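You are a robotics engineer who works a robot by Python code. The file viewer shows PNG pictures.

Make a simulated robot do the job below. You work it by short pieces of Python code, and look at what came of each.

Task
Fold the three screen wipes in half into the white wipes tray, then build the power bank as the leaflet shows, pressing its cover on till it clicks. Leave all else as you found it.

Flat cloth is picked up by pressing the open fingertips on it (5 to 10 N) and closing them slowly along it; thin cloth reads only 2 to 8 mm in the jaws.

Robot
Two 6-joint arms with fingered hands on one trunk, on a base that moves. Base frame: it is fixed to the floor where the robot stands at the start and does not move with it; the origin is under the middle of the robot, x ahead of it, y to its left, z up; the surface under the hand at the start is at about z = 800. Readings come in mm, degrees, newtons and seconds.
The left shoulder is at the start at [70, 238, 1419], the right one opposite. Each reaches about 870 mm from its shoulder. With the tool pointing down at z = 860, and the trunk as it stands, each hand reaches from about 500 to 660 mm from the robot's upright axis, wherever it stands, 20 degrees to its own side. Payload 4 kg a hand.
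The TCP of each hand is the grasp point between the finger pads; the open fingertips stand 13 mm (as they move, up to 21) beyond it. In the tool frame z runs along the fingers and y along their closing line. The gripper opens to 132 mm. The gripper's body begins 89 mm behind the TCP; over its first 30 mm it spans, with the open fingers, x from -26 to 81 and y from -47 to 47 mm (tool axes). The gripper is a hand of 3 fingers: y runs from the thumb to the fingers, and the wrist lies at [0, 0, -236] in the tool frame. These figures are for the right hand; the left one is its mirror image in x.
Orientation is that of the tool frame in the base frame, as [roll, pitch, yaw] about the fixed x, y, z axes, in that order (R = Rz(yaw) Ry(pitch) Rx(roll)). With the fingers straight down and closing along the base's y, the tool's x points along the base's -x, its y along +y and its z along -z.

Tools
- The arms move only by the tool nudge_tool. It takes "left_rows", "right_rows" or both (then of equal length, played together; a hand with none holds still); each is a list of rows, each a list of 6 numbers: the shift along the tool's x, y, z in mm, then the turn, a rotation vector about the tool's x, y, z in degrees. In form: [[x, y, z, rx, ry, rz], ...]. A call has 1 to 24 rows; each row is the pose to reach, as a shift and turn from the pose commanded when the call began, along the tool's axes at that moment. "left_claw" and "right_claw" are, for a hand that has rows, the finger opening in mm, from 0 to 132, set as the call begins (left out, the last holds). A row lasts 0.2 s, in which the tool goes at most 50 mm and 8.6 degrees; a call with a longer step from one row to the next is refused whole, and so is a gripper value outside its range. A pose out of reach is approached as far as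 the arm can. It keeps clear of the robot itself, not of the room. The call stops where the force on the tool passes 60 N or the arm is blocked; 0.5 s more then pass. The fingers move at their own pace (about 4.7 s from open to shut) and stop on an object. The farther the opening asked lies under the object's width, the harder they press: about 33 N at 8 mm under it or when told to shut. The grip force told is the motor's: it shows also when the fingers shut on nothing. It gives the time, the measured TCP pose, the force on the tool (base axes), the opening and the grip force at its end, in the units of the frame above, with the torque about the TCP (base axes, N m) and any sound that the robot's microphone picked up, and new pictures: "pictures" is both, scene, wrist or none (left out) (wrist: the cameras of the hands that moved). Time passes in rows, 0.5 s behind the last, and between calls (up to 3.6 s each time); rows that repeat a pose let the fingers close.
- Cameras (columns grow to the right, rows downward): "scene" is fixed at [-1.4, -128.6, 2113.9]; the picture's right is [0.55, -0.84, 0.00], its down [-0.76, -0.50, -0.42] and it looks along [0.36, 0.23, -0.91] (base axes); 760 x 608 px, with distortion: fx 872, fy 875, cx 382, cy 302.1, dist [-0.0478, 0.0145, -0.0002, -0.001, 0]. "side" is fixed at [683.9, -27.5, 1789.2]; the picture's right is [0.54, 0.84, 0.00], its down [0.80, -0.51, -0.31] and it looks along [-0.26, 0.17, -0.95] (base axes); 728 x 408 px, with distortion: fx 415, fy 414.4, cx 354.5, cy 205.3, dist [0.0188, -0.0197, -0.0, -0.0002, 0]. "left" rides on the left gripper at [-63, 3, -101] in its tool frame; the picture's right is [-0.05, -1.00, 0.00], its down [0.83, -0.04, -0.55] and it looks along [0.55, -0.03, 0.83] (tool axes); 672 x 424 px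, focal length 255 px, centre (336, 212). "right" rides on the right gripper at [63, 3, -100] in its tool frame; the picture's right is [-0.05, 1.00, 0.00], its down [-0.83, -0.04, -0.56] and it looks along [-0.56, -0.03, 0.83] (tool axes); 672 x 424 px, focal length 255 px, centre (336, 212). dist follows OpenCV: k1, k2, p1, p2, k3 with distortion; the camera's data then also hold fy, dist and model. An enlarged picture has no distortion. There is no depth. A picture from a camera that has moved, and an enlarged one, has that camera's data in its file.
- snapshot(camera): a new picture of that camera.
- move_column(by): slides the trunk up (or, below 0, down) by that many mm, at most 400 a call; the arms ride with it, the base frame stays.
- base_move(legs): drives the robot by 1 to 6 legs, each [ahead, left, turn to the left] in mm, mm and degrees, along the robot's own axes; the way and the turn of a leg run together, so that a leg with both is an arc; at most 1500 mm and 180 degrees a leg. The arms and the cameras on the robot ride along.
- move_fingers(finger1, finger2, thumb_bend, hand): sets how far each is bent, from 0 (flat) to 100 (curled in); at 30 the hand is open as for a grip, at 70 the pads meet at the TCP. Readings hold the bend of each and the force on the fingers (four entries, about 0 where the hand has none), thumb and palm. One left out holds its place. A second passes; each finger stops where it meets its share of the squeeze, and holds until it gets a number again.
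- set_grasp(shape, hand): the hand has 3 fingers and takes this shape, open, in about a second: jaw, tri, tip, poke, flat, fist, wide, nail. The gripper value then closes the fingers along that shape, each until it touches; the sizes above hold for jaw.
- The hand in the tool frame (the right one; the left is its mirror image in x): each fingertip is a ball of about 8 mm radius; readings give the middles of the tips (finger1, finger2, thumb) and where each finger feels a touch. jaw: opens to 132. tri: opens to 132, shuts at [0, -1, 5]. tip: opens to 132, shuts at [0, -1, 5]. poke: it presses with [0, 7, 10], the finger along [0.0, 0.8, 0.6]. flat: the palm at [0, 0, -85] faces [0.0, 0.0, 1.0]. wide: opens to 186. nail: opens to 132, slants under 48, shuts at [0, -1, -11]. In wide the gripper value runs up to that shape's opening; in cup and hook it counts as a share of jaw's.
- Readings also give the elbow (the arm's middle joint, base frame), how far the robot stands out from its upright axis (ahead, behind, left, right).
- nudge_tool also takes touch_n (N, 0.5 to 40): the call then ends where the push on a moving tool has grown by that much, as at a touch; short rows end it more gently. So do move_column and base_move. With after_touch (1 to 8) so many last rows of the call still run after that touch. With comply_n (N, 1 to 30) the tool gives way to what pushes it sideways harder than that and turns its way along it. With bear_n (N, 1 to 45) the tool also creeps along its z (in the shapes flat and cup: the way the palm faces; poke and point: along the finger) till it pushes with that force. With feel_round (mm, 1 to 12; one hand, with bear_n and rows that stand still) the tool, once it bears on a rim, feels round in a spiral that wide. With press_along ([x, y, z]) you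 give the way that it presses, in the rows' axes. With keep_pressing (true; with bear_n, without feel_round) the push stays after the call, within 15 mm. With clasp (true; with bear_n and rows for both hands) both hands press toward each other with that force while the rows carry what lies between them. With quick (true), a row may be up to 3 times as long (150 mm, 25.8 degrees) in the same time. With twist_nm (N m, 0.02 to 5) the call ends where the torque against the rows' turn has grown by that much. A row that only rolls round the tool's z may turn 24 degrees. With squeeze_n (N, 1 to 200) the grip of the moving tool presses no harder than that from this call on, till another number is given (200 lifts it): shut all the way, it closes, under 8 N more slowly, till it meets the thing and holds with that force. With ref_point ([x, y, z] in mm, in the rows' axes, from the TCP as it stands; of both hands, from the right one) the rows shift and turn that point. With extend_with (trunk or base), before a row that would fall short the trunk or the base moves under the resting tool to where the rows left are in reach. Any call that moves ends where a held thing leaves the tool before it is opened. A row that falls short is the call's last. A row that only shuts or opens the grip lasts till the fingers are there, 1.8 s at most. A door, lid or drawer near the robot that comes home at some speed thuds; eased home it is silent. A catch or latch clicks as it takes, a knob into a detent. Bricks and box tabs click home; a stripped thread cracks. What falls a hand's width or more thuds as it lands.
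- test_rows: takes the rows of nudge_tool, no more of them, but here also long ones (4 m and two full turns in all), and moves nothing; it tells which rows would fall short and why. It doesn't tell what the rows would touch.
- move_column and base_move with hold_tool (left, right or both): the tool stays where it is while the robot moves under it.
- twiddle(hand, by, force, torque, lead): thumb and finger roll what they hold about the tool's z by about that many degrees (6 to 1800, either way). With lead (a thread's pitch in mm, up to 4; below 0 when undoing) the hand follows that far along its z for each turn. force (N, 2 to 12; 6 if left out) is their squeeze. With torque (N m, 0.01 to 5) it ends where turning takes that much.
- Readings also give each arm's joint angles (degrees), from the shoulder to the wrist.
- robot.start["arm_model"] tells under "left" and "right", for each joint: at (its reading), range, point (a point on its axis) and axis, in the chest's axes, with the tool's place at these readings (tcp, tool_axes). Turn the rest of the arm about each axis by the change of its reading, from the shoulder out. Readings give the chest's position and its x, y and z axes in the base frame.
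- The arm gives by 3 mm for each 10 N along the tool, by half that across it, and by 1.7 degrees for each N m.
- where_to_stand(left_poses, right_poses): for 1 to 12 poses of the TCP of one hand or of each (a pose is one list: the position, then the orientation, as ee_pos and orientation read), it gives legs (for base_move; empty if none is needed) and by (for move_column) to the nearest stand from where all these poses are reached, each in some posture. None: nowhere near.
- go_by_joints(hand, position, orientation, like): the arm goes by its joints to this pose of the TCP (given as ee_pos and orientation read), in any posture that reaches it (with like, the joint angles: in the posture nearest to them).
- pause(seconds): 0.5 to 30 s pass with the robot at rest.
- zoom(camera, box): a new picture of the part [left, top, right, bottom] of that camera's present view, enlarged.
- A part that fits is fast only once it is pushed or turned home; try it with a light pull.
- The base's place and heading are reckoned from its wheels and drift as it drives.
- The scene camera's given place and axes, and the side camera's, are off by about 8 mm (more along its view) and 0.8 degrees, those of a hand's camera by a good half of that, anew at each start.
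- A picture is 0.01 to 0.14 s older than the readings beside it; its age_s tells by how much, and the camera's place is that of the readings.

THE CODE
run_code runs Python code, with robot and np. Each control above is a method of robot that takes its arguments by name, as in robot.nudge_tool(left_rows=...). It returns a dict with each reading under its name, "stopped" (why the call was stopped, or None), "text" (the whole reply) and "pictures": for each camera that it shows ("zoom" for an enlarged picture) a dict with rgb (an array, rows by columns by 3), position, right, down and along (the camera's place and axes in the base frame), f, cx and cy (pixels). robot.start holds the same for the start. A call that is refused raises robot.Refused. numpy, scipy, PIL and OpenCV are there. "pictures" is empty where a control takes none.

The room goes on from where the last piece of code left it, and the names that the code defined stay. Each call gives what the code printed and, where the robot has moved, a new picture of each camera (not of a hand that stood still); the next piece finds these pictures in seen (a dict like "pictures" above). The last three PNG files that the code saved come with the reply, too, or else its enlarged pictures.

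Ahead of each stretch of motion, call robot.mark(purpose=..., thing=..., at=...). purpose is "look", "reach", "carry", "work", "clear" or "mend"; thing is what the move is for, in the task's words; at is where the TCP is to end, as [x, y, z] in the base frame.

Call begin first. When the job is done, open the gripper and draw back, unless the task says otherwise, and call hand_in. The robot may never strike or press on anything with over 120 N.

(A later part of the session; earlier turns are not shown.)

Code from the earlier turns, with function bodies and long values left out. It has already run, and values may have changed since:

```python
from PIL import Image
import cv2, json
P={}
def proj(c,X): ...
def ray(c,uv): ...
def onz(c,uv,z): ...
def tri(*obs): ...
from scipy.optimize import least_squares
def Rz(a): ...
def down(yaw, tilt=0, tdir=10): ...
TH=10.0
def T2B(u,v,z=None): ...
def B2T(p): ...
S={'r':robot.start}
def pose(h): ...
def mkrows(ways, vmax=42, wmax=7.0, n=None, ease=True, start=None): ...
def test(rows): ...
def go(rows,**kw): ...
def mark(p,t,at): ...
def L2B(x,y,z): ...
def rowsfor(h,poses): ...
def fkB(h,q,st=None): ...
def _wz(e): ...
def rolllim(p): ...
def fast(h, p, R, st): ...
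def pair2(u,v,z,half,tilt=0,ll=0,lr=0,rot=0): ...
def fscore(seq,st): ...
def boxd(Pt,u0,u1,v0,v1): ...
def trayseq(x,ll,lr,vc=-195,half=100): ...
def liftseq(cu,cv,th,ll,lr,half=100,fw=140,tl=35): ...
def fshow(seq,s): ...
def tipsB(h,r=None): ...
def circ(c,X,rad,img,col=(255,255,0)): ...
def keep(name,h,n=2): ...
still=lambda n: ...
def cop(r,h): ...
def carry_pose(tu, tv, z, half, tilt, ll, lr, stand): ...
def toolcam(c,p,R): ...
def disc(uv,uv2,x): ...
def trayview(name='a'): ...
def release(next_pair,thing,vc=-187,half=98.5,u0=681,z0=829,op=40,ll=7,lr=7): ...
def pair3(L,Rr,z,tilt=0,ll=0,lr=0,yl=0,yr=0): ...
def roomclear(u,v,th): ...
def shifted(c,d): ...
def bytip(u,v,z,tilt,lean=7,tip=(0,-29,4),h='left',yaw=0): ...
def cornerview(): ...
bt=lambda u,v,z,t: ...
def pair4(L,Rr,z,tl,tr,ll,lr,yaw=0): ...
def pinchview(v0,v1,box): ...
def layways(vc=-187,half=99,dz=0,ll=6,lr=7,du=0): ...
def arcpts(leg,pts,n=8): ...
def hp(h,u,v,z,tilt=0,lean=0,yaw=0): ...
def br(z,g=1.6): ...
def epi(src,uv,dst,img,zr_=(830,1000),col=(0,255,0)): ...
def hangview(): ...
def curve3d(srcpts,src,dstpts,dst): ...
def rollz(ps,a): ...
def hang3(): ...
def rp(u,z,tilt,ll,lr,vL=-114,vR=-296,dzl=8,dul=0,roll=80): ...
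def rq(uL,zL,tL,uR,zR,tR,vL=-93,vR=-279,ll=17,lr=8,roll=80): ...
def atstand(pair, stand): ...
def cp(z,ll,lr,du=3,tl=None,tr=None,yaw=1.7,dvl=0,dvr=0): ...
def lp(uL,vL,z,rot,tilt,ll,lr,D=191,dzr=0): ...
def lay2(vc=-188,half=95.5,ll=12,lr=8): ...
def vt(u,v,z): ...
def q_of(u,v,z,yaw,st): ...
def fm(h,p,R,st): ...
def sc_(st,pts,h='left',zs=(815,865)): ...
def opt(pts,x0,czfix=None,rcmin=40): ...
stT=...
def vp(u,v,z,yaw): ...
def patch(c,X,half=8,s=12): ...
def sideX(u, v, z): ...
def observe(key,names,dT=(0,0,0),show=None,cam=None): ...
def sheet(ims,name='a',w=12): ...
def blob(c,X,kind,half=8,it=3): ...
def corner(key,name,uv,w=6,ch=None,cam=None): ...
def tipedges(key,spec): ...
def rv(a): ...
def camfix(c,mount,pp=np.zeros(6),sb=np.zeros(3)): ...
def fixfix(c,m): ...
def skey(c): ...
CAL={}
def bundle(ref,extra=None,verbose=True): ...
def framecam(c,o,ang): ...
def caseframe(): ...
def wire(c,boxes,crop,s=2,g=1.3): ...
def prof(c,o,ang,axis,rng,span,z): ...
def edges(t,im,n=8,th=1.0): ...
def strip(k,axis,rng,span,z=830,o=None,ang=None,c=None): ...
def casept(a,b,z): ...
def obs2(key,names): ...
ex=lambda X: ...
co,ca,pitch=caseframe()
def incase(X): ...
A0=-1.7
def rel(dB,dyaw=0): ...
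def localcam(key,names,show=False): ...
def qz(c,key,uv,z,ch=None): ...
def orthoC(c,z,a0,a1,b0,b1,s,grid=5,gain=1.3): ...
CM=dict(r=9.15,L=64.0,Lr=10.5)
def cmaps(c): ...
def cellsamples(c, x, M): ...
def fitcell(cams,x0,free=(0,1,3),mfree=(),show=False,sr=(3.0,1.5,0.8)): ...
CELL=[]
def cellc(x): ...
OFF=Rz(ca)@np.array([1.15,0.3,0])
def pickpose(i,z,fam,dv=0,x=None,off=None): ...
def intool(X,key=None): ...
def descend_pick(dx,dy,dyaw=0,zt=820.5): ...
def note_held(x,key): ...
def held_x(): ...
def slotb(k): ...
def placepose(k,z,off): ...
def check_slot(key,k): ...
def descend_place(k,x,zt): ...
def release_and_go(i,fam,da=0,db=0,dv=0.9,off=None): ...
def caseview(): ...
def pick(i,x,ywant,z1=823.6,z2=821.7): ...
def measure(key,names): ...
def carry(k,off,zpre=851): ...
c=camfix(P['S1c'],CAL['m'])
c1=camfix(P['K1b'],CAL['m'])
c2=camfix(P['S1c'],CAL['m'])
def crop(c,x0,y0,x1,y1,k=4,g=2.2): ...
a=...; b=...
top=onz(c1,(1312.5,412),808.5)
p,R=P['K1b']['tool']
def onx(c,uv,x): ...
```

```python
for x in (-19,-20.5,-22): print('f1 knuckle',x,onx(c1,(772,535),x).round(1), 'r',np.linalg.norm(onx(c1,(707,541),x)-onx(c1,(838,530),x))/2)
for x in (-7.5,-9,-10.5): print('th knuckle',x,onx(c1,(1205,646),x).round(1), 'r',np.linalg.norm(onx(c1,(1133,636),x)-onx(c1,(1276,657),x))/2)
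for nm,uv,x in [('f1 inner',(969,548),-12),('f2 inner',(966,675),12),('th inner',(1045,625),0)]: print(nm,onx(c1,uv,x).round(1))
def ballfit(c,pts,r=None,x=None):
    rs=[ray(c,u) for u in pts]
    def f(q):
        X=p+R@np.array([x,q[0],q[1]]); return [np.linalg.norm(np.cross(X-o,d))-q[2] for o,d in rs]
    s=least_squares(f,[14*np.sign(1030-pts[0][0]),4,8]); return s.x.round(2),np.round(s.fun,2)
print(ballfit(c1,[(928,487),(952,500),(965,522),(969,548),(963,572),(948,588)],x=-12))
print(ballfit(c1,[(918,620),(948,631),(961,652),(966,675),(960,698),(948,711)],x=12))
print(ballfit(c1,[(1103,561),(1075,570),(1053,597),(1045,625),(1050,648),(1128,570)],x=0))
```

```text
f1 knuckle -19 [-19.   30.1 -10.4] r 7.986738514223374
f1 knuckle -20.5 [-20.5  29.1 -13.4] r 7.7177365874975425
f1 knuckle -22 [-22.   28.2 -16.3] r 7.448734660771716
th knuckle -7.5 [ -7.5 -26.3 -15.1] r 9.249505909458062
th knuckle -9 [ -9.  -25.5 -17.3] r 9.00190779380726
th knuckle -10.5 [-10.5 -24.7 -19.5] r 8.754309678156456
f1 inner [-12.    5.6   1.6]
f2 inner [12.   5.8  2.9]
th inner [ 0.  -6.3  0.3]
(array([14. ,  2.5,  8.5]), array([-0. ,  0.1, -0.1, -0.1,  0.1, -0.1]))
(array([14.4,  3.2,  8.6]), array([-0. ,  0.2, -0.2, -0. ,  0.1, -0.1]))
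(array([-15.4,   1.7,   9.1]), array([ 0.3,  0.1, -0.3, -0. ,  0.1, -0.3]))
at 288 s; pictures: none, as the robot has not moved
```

```python
RA=TH+3.1
def rackc(X): return Rz(RA).T@(np.array(X)-np.r_[CELL[0][:2],0])
def rackp(a,b,z): return np.r_[CELL[0][:2],0]+Rz(RA)@np.array([a,b,z])
def rackview(c,z=808.2,a0=-36,a1=0,b0=-150,b1=25,s=10,g=2.5):
    bb,aa=np.meshgrid(np.arange(b1,b0,-1/s),np.arange(a1,a0,-1/s))
    X=np.r_[CELL[0][:2],0]+np.stack([aa,bb,np.full_like(aa,z)],-1).reshape(-1,3)@Rz(RA).T
    u=proj(c,X).reshape(aa.shape+(2,)).astype(np.float32)
    im=br({'rgb':cv2.remap(c['rgb'],u[...,0],u[...,1],cv2.INTER_CUBIC)},g).copy()
    for b in range(int(np.ceil(b0/5)*5),int(b1),5):
        x=int((b1-b)*s); cv2.line(im,(x,0),(x,14 if b%10==0 else 7),(255,255,0),1)
        if b%10==0: cv2.putText(im,str(b),(x-14,28),0,0.45,(255,255,0),1)
    return im
ims=[]
for key,ids in [('K1a',(1,2,3)),('K1b',(1,2,3)),('S1c',(1,2,3,4))]:
    c=camfix(P[key],CAL['m']); im=rackview(c,a1=-10); out=[]
    for i in ids:
        x,M,info,_=fitcell([c],CELL[i]+np.r_[OFF,0,0]); q=rackc(cellc(x)); out.append((i,q[:2].round(1).tolist(),round(q[1]+36*i,1),round((x[3]-RA+90)%180-90,1)))
        cv2.line(im,(int((25-q[1])*10),30),(int((25-q[1])*10),200),(255,0,255),1)
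    print(key,out); ims.append(im)
Image.fromarray(np.vstack(ims)).save('a.png')
```

```text
K1a [(1, [2.1, -35.6], np.float64(0.4), np.float64(-0.1)), (2, [1.6, -69.9], np.float64(2.1), np.float64(-0.6)), (3, [2.1, -107.6], np.float64(0.4), np.float64(-0.1))]
K1b [(1, [2.5, -34.1], np.float64(1.9), np.float64(-0.7)), (2, [1.9, -71.6], np.float64(0.4), np.float64(0.3)), (3, [2.1, -107.6], np.float64(0.4), np.float64(0.1))]
S1c [(1, [1.6, -35.7], np.float64(0.3), np.float64(-0.6)), (2, [1.5, -71.6], np.float64(0.4), np.float64(0.3)), (3, [1.7, -107.7], np.float64(0.3), np.float64(0.0)), (4, [1.9, -143.7], np.float64(0.3), np.float64(-0.2))]
at 288 s; pictures: a.png
```

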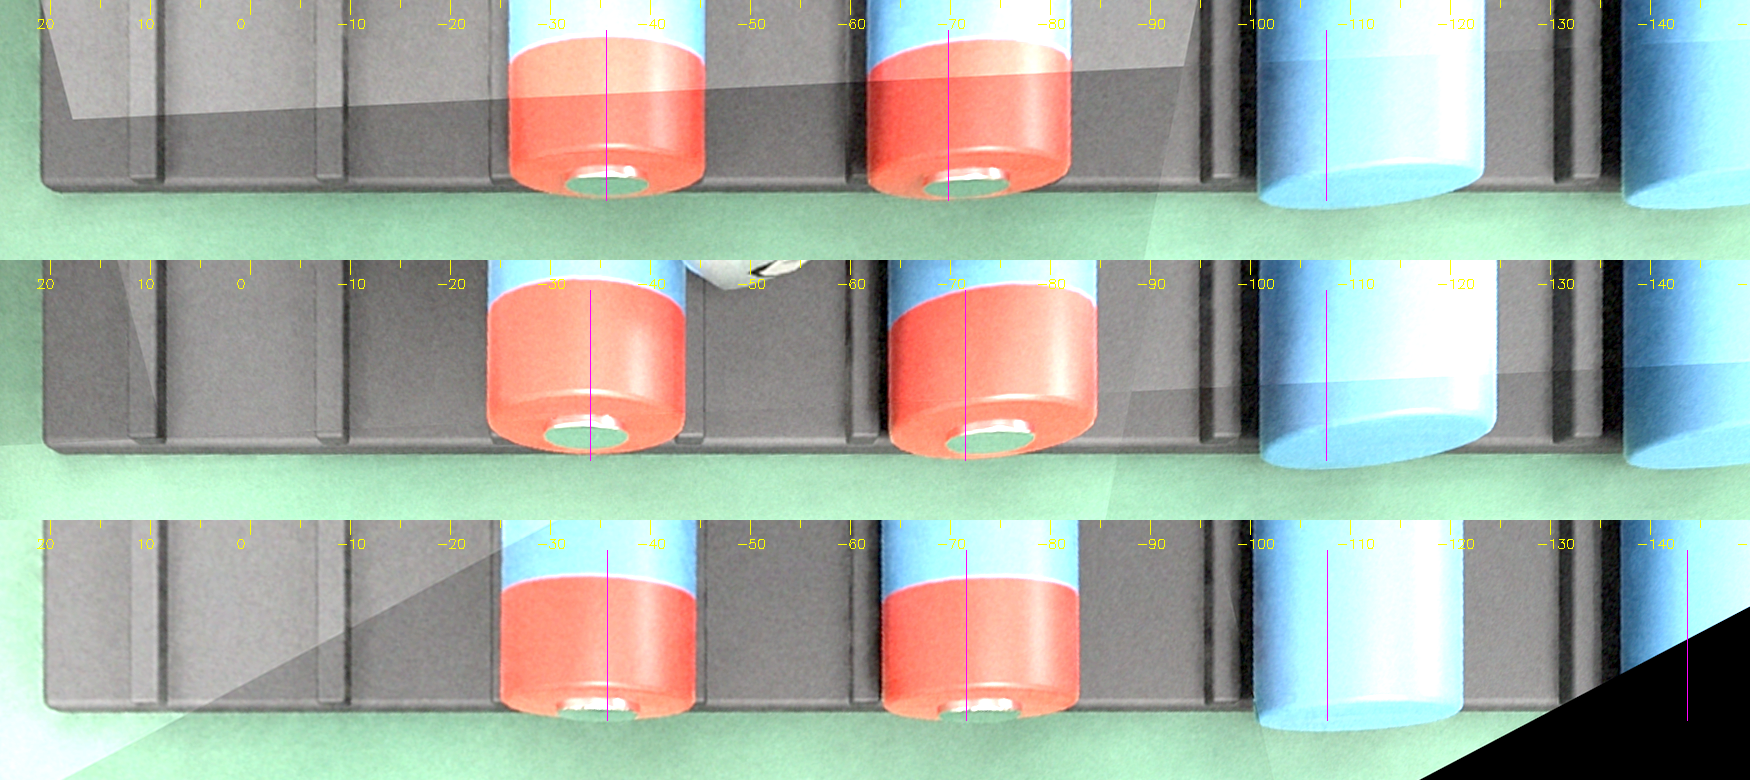

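```python
OFF=np.array([1.1,0.4,0.])
p,R=pose('left'); tg=pickpose(7,840,'N',-1.8); D=tg[0]-p; D[2]=0; n=D/np.linalg.norm(D)
rows,ab=mkrows({'left':[(p+D*0.6+[0,0,-3],tg[1]),(tg[0]-n*14+[0,0,9],tg[1]),tg]},vmax=44)
low=pickpose(7,819,'N',-1.8)
t=robot.test_rows(left_rows=rows['left']+rowsfor('left',[low])); print(len(rows['left']),t['text'])
for i in (7,6,5,4,3,2): print(i,fm('left',*pickpose(i,819,'N'),stT))
print(1,fm('left',*pickpose(1,819,'F'),stT))
for k in range(1,8): print('slot',k,[np.round(fm('left',casept(A0,slotb(k),850),down(ca+s),stT),1) for s in (-90,90)])
```

```text
8 every row is in reach
left fingertips at the last pose, as now bent (base frame): [[574.0, -238.0, 814.0], [597.0, -234.0, 815.0], [581.0, -217.0, 816.0]]
7 2.555067862031194
6 5.416001734742982
5 8.092142292244622
4 8.78395456865843
3 8.213631727399147
2 8.051236900007005
1 8.279316116808829
slot 1 [np.float64(0.8), np.float64(0.8)]
slot 2 [np.float64(1.5), np.float64(1.5)]
slot 3 [np.float64(2.2), np.float64(2.2)]
slot 4 [np.float64(2.9), np.float64(2.9)]
slot 5 [np.float64(3.7), np.float64(3.7)]
slot 6 [np.float64(4.5), np.float64(4.5)]
slot 7 [np.float64(5.4), np.float64(5.4)]
at 288 s; pictures: scene, side
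```

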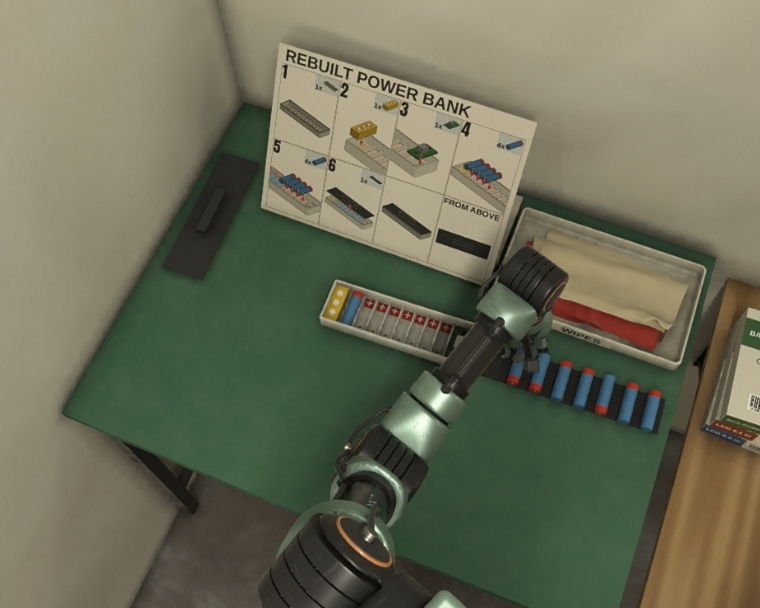

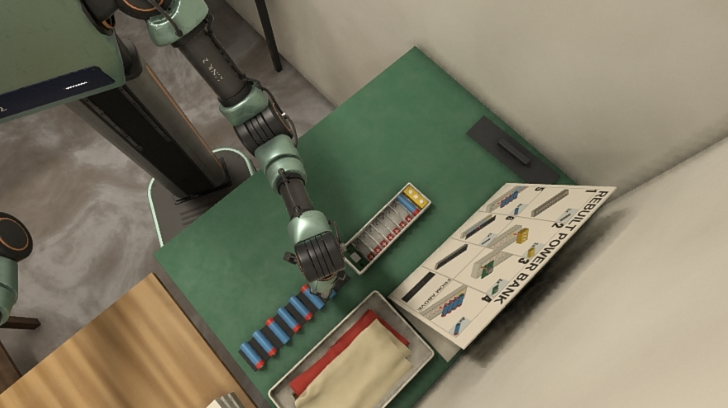

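```python
def hoverfit(i,key=None):
    key=key or 'K%da'%i
    c=camfix(keep(key,'left',3),CAL['m']); x,M,info,ims=fitcell([c],CELL[i]+np.r_[OFF,0,0],show=True)
    q=rackc(cellc(x)); print('rack a',round(q[0],1),'b in groove',round(q[1]+36*i-1.1,1),'yaw',round((x[3]-RA+90)%180-90,2),info,'in tool',intool(cellc(x)))
    Image.fromarray(br({'rgb':c['rgb'][200:900,500:1550]},1.3)).save('a.png'); return x
mark('mend','power bank cell',tg[0]-[0,0,20])
r=go(rows,left_claw=21); print(r['left_fingertips'])
x=hoverfit(7)
```

```text
t 290.5 stopped None base [-54.4, -246.4, -10.0] chest z 1299.5
  left pos [583.8, -226.9, 840.0] T [ 535.5 -324.8  840. ] ori [179.9, 0.2, 13.2] F [0.1, -0.1, 0.3] w 20.5 g 0.1 ff [0.0, 0.0, 0.0, 0.0, 0.0, 0.0] q [43.2, -11.6, 0.0, 49.3, -8.2, -93.0, -59.5]
  | left joints allow a turn about the tool's z of: [110.0, -230.0]
[[-12.3, 17.8, 5.6], [12.5, 18.9, 6.4], [0.7, -19.5, 4.3]]
rack a 3.4 b in groove -0.7 yaw -0.1 [[(32, -0.11), (11, -0.28), (11, -0.12), (11, -0.03)]] in tool [ 1.7 -2.8 25.3]
at 290 s; pictures: scene, left, side, a.png
```

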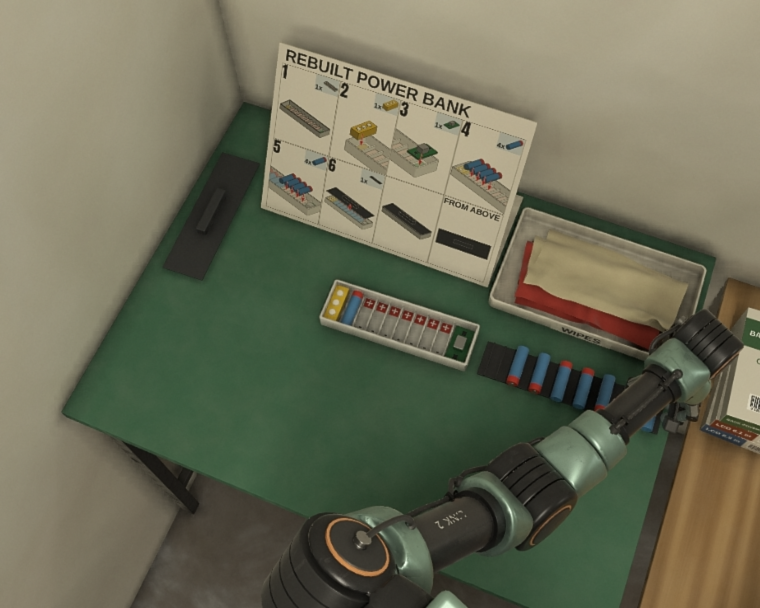

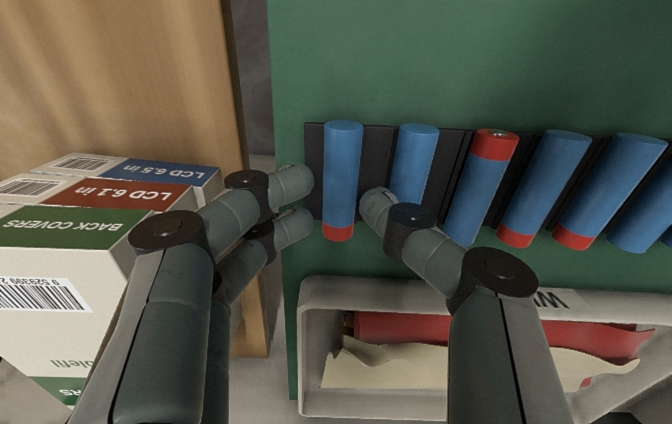

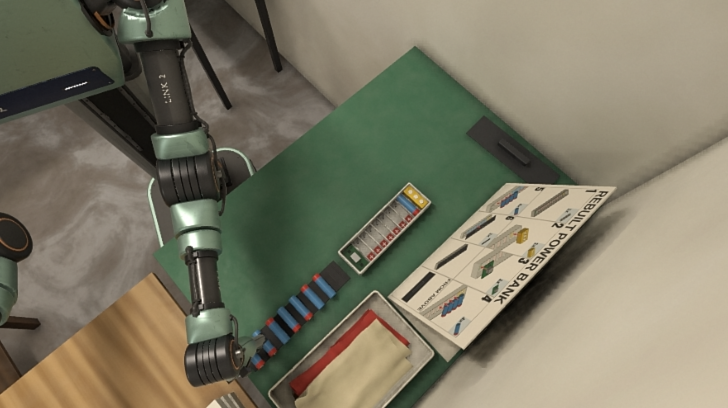

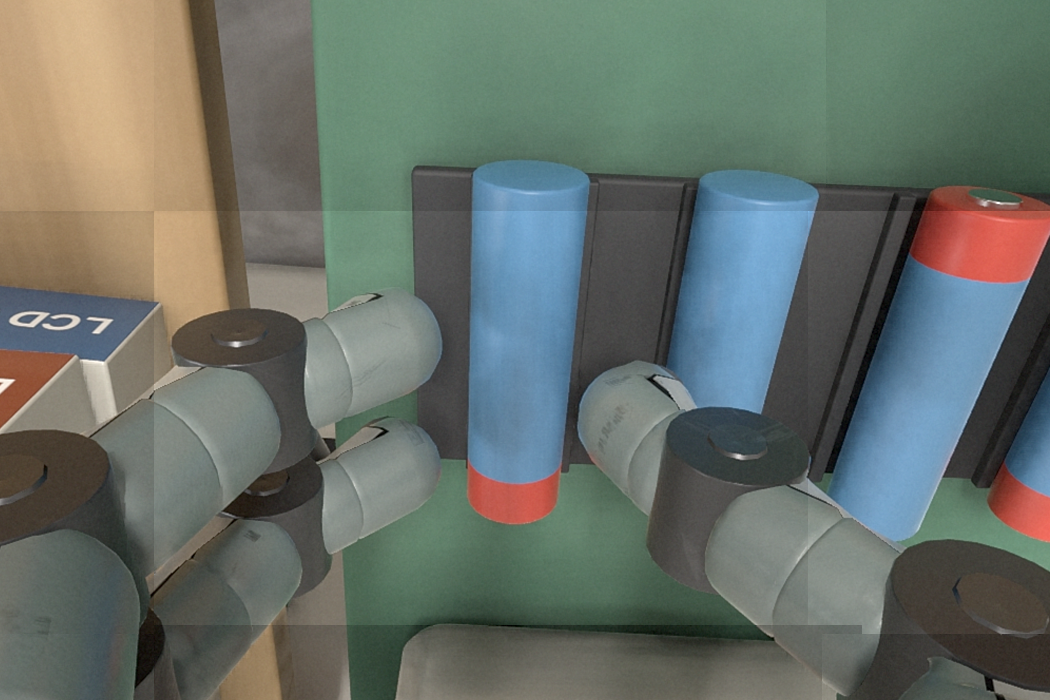

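```python
c=camfix(P['K7a'],CAL['m'])
for z in (700,750,780,800,830,860): print(z,B2T(onz(c,(663,503),z)).round(0),B2T(onz(c,(580,556),z)).round(0))
cs=camfix(P['S1c'],CAL['m'])
a=fixfix(robot.zoom(camera='scene',box=[610,250,760,470])['pictures']['zoom'],CAL['sc']); print(a['rgb'].shape)
im=br(a,1.2).copy()
for z in (700,750,780,800,830,860):
    u=proj(a,[onz(c,(663,503),z)])[0]; cv2.circle(im,tuple(np.round(u).astype(int)),4,(255,0,255),-1); cv2.putText(im,str(z),(int(u[0])+6,int(u[1])),0,0.5,(255,0,255),1)
Image.fromarray(im).save('a.png')
```

```text
700 [ 588. -436.  700.] [ 612. -468.  700.]
750 [ 564. -414.  750.] [ 582. -439.  750.]
780 [ 550. -400.  780.] [ 565. -422.  780.]
800 [ 540. -391.  800.] [ 553. -410.  800.]
830 [ 525. -378.  830.] [ 536. -393.  830.]
860 [ 511. -365.  860.] [ 518. -375.  860.]
(607, 760, 3)
at 290 s; pictures: a.png
```

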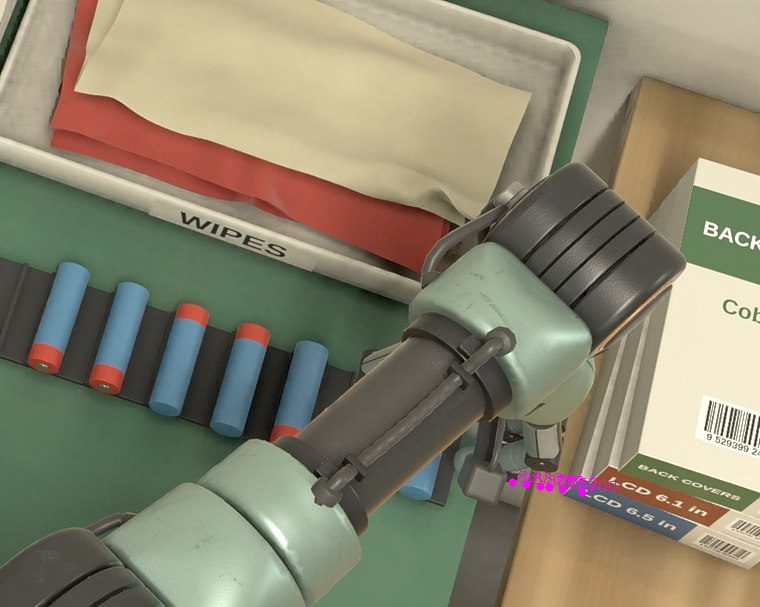

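```python
def pick2(i,x,ywant=-1.7,z1=821.9,z2=820.2):
    t=intool(cellc(x)); p,R=pose('left'); h=p[2]-z1; d=R@np.array([t[0],t[1]-ywant,0]); d[2]=0
    mark('reach','power bank cell',p+d+[0,0,z2-p[2]])
    n=max(3,int(np.ceil(h/4.8))); r=go({'left':[rel(d*min(1,(k+1)/1.0)+[0,0,-h*(k+1)/n]) for k in range(n)]},touch_n=4)
    dz=pose('left')[0][2]-z2
    if dz>4.0: print('too high'); return None
    r=go({'left':[[0,-0.6,dz*0.5,0,0,0],[0,-0.8,dz,0,0,0],[0,-0.8,dz,0,0,0]]},left_claw=6,squeeze_n=10); print(r['left_fingertips'],r['left_finger forces'])
    if not(11<r['left_gripper_width']<19 and r['left_grip_force']>6): return None
    key='K%db'%i; c=camfix(keep(key,'left',3),CAL['m'])
    x2,M,info,ims=fitcell([c],x); print('held at',intool(cellc(x2)),round(x2[3]-TH,2),info); note_held(x2,key)
    Image.fromarray(br({'rgb':c['rgb'][250:900,550:1500]},1.3)).save('a.png'); return x2
x2=pick2(7,x)
```

```text
t 291.8 stopped None base [-54.4, -246.4, -10.0] chest z 1299.5
  left pos [585.5, -225.1, 821.8] T [ 537.5 -323.4  821.8] ori [179.9, 0.2, 13.2] F [0.0, -0.2, 0.0] w 20.5 g 0.0 ff [0.0, 0.0, 0.1, 0.0, 0.0, 0.1] q [44.0, -11.0, 0.0, 44.8, -7.7, -89.2, -59.2]
  | left joints allow a turn about the tool's z of: [110.0, -230.0]
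t 293.2 stopped None base [-54.4, -246.4, -10.0] chest z 1299.5
  left pos [585.2, -224.5, 821.1] T [ 537.3 -322.7  821.1] ori [179.9, 0.1, 13.2] F [-0.1, 0.2, 2.6] w 14.2 g 10.0 ff [4.4, 4.9, 0.0, 0.0, 9.6, 0.0] q [43.9, -10.9, 0.0, 44.7, -7.7, -89.0, -59.2]
  | left joints allow a turn about the tool's z of: [110.0, -230.0]
[[-11.5, 15.3, 5.1], [12.1, 15.3, 4.8], [0.3, -15.4, 4.0]] [4.4, 4.9, 0.0, 0.0, 9.6, 0.0]
held at [-0.7 -0.6  6.4] 2.97 [[(23, -0.06), (11, -0.21), (11, -0.08), (11, 0.03)]]
at 293 s; pictures: scene, left, side, a.png
```

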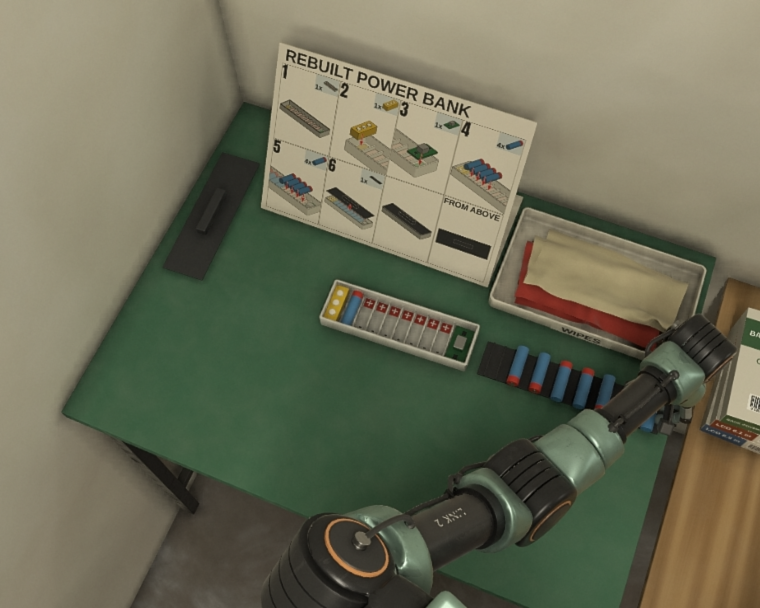

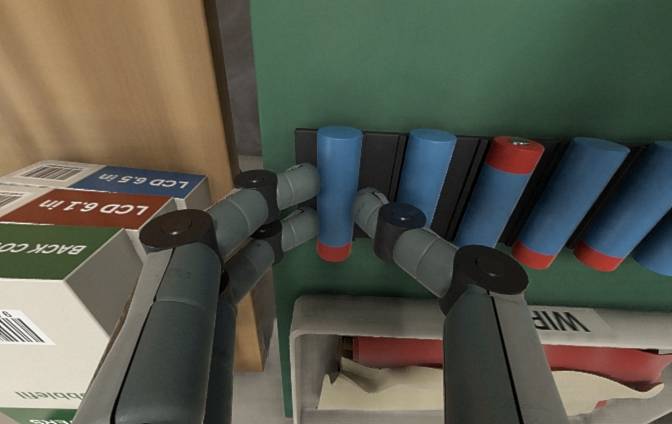

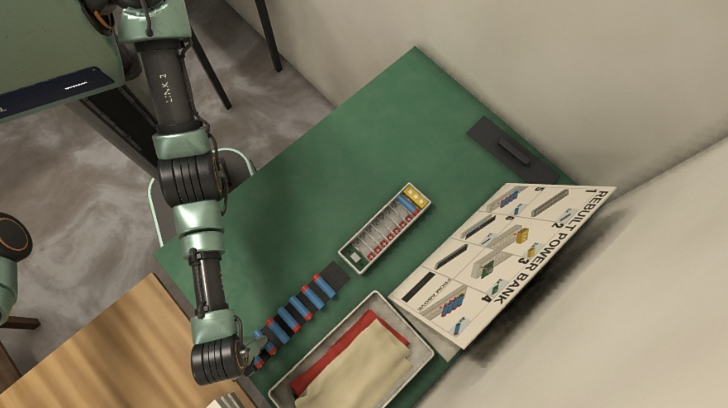

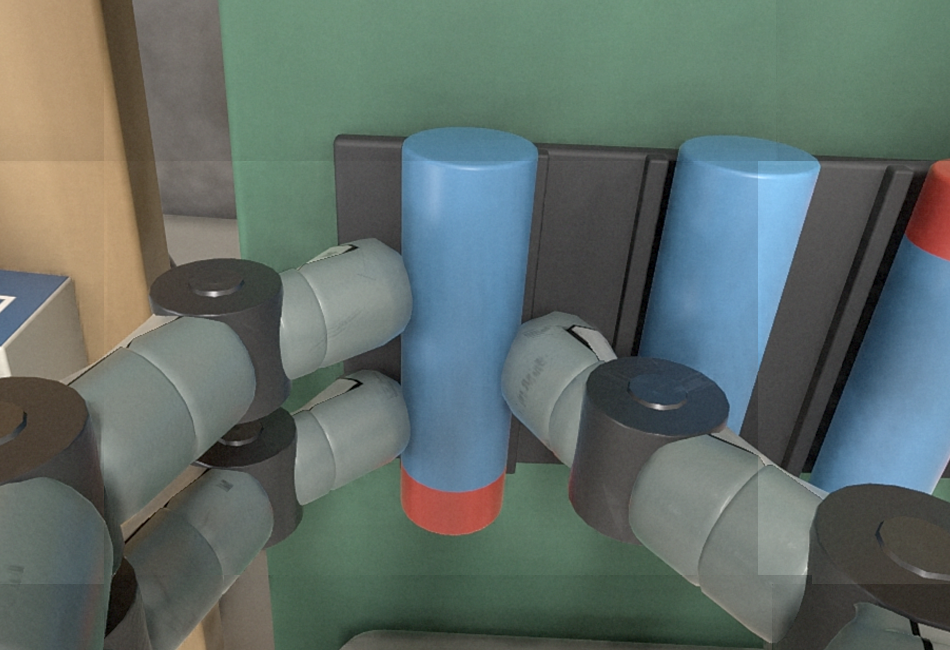

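```python
key=carry(1,np.zeros(3))
print(S['r']['left_fingertips'])
if key and S['r']['left_grip_force']>6: x=measure(key,['M2','M3','M4'])
```

```text
13 -76.8 -76.2 every row is in reach
left fingertips at the last pose, as n
t 297.0 stopped None base [-54.4, -246.4, -10.0] chest z 1299.5
  left pos [477.7, 240.9, 852.4] T [512.3 154.3 852.4] ori [-179.9, 0.0, 13.5] F [0.0, -0.3, -0.3] w 12.5 g 10.0 ff [3.7, 4.4, 0.0, 0.1, 8.1, 0.1] q [8.8, 51.5, 0.0, 76.8, 50.5, -90.4, -77.0]
  | left joints allow a turn about the tool's z of: [90.0, -250.0]
[[-11.5, 15.3, 5.1], [12.5, 14.6, 5.0], [0.3, -15.4, 4.0]]
mark offsets (case axes) [[0.31, -0.04], [0.32, -0.08], [0.36, -0.04]]
cell [ -1.9  55.1 846. ] -0.37 [[(22, 0.43), (11, 0.03), (11, 0.13), (11, 0.28)]]
at 297 s; pictures: scene, left, side, a.png
```

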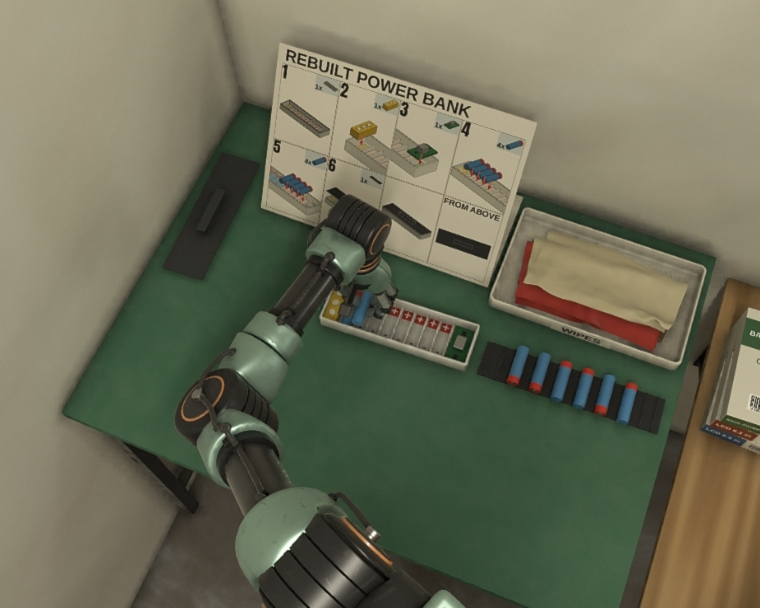

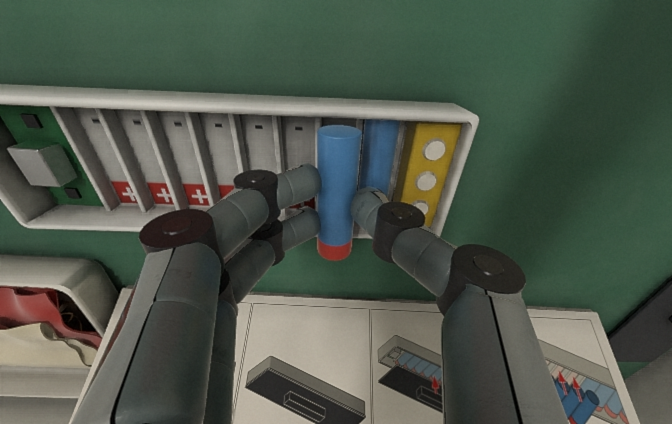

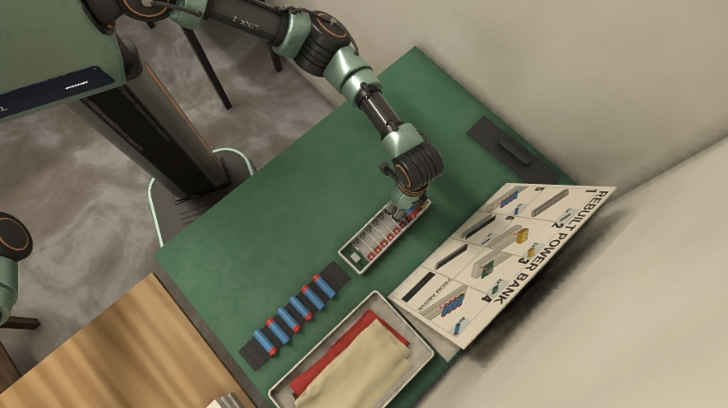

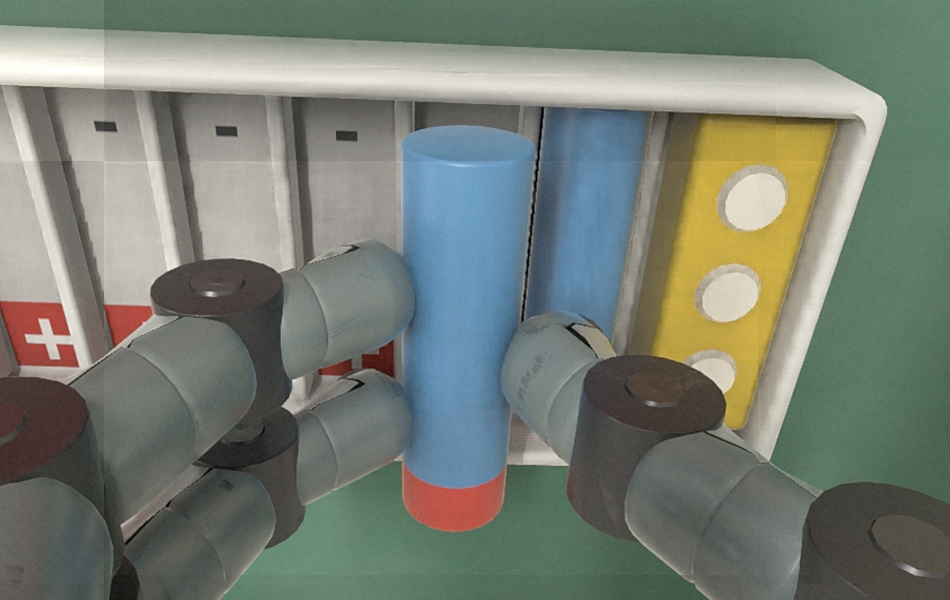

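```python
def measure(key,names,dz=1.0):
    c=localcam(key,names); c0=camfix(P[key],CAL['m']); sh=np.array(c['position'])-np.array(c0['position'])
    x0=held_x(); x0[:3]+=sh; x0[2]-=dz
    xa,M,info,ims=fitcell([c],x0); xb,M,infob,ims=fitcell([c],x0,free=(0,1,2,3))
    print('held model',incase(cellc(x0)),'| z fixed',incase(cellc(xa)),round(xa[3]-ca,2),info,'| z free',incase(cellc(xb)),round(xb[3]-ca,2),infob)
    Image.fromarray(br({'rgb':c['rgb'][250:900,550:1500]},1.3)).save('a.png'); return xa
x=measure(key,['M2','M3','M4']); print(A0,slotb(1))
```

```text
mark offsets (case axes) [[0.31, -0.04], [0.32, -0.08], [0.36, -0.04]]
held model [ -1.8  55.  845. ] | z fixed [ -1.4  54.9 845. ] 0.44 [[(22, 0.25), (11, -0.24), (11, -0.13), (11, -0.04)]] | z free [ -1.6  54.9 845.3] 0.46 [[(22, 0.25), (11, -0.15), (11, -0.04), (11, 0.06)]]
-1.7 55.567966627285756
at 297 s; pictures: a.png
```

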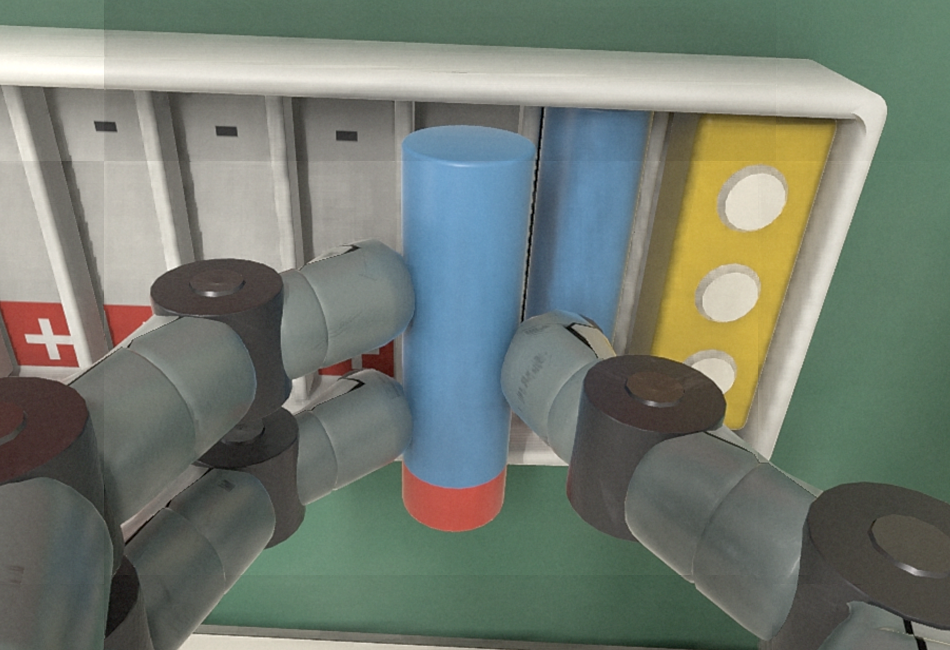

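```python
def descend_place(k,e,zt,dyaw=0):
    d=Rz(ca)@np.r_[e,0]; p=pose('left')[0]; h=p[2]-zt; print('corr',e,dyaw,h)
    mark('carry','power bank cell',p+d-[0,0,h])
    n=max(3,int(np.ceil((h-1)/3.6))); rows=[rel(d+[0,0,-2],dyaw)]+[rel(d+[0,0,-2-(h-2)*(j+1)/n],dyaw) for j in range(n)]
    r=go({'left':rows},touch_n=2.5); key='S%dd'%k; keep(key,'left',3); return key
key=descend_place(1,np.array([0,0.0]),837.0)
x=measure(key,['M2','M3','M4'])
```

```text
corr [0. 0.] 0 15.399999999999977
t 298.4 stopped None base [-54.4, -246.4, -10.0] chest z 1299.5
  left pos [477.9, 241.3, 836.8] T [512.5 154.6 836.8] ori [-179.9, 0.0, 13.5] F [0.0, -0.1, -0.1] w 12.5 g 10.3 ff [3.7, 4.2, 0.1, 0.0, 7.9, 0.0] q [9.2, 49.7, 0.0, 74.6, 48.7, -89.0, -78.4]
  | left joints allow a turn about the tool's z of: [90.0, -250.0]
mark offsets (case axes) [[0.22, 0.01], [0.23, -0.06], [0.28, -0.05]]
held model [ -1.4  55.3 829.4] | z fixed [ -0.8  55.5 829.4] -0.07 [[(24, 0.17), (11, -0.05), (1, -0.06), (11, 0.04)]] | z free [  1.2  55.5 827.4] -0.12 [[(21, -0.01), (11, 0.02), (9, 0.03), (11, -0.01)]]
at 298 s; pictures: scene, left, side, a.png
```

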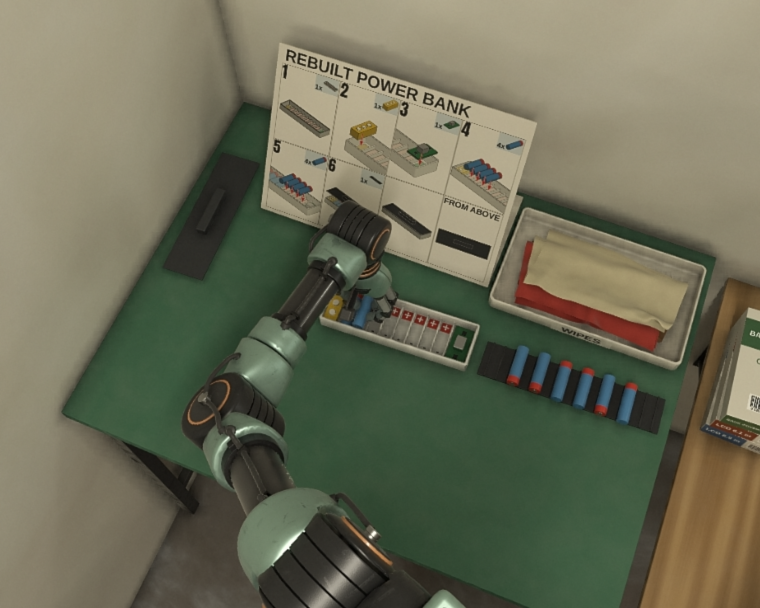

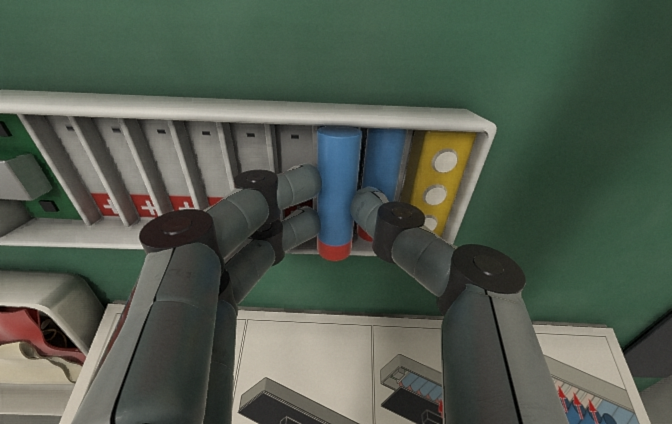

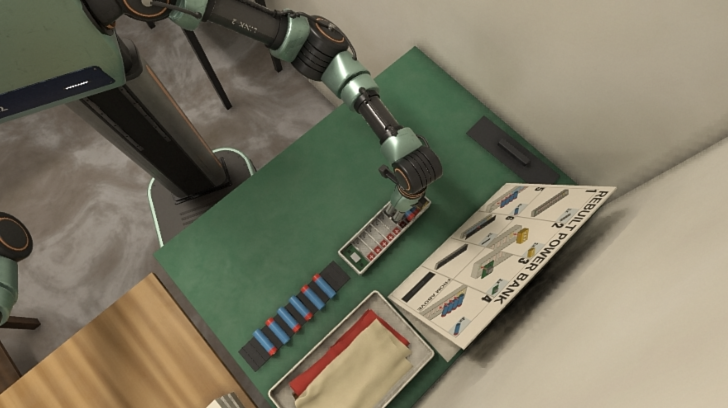

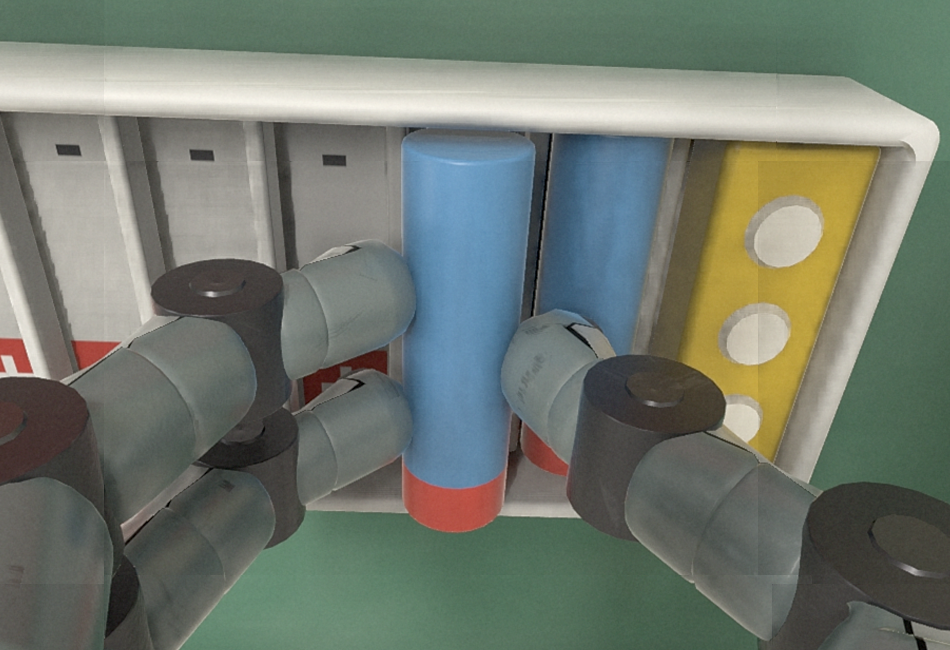

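```python
def release_and_go(i,fam,off,dv=None,w=21):
    dv=(-1.7 if fam=='N' else 1.7) if dv is None else dv
    p,R=pose('left'); mark('clear','power bank cell',p+[0,0,10])
    r=go({'left':[[0]*6,[0]*6]},left_claw=w)
    p,R=pose('left'); tg=pickpose(i,840,fam,dv,off=off); D=tg[0]-p; D[2]=0; n=D/np.linalg.norm(D)
    rows,ab=mkrows({'left':[(p+n*6+[0,0,12],R),(p+D*0.5+[0,0,24],tg[1]),(tg[0]-n*14+[0,0,10],tg[1]),tg]},vmax=44); print(len(rows['left']))
    mark('reach','power bank cell',tg[0]-[0,0,19.5])
    r=go(rows); x=hoverfit(i); caseview(); return x
x=release_and_go(6,'N',T2B(2.4,1.1,0))
```

```text
t 299.6 stopped None base [-54.4, -246.4, -10.0] chest z 1299.5
  left pos [477.8, 241.3, 837.1] T [512.4 154.7 837.1] ori [-179.9, 0.0, 13.5] F [-0.1, -0.2, 0.4] w 20.1 g 0.1 ff [0.0, 0.0, 0.0, 0.0, 0.0, 0.0] q [9.2, 49.8, 0.0, 74.6, 48.8, -89.0, -78.4]
  | left joints allow a turn about the tool's z of: [90.0, -250.0]
12
t 303.2 stopped None base [-54.4, -246.4, -10.0] chest z 1299.5
  left pos [578.0, -189.4, 839.8] T [ 536.3 -286.9  839.8] ori [-179.8, 0.0, 13.5] F [0.1, -0.1, 0.1] w 20.5 g 0.1 ff [0.1, 0.0, 0.0, 0.0, 0.0, 0.1] q [38.9, -8.4, 0.0, 57.4, -6.8, -96.5, -62.2]
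  | left joints allow a turn about the tool's z of: [110.0, -230.0]
rack a 2.4 b in groove 1.3 yaw 0.04 [[(32, -0.08), (11, -0.22), (11, -0.09), (11, -0.01)]] in tool [-2.2 -2.9 25. ]
at 303 s; pictures: scene, left, side, a.png, c.png
```

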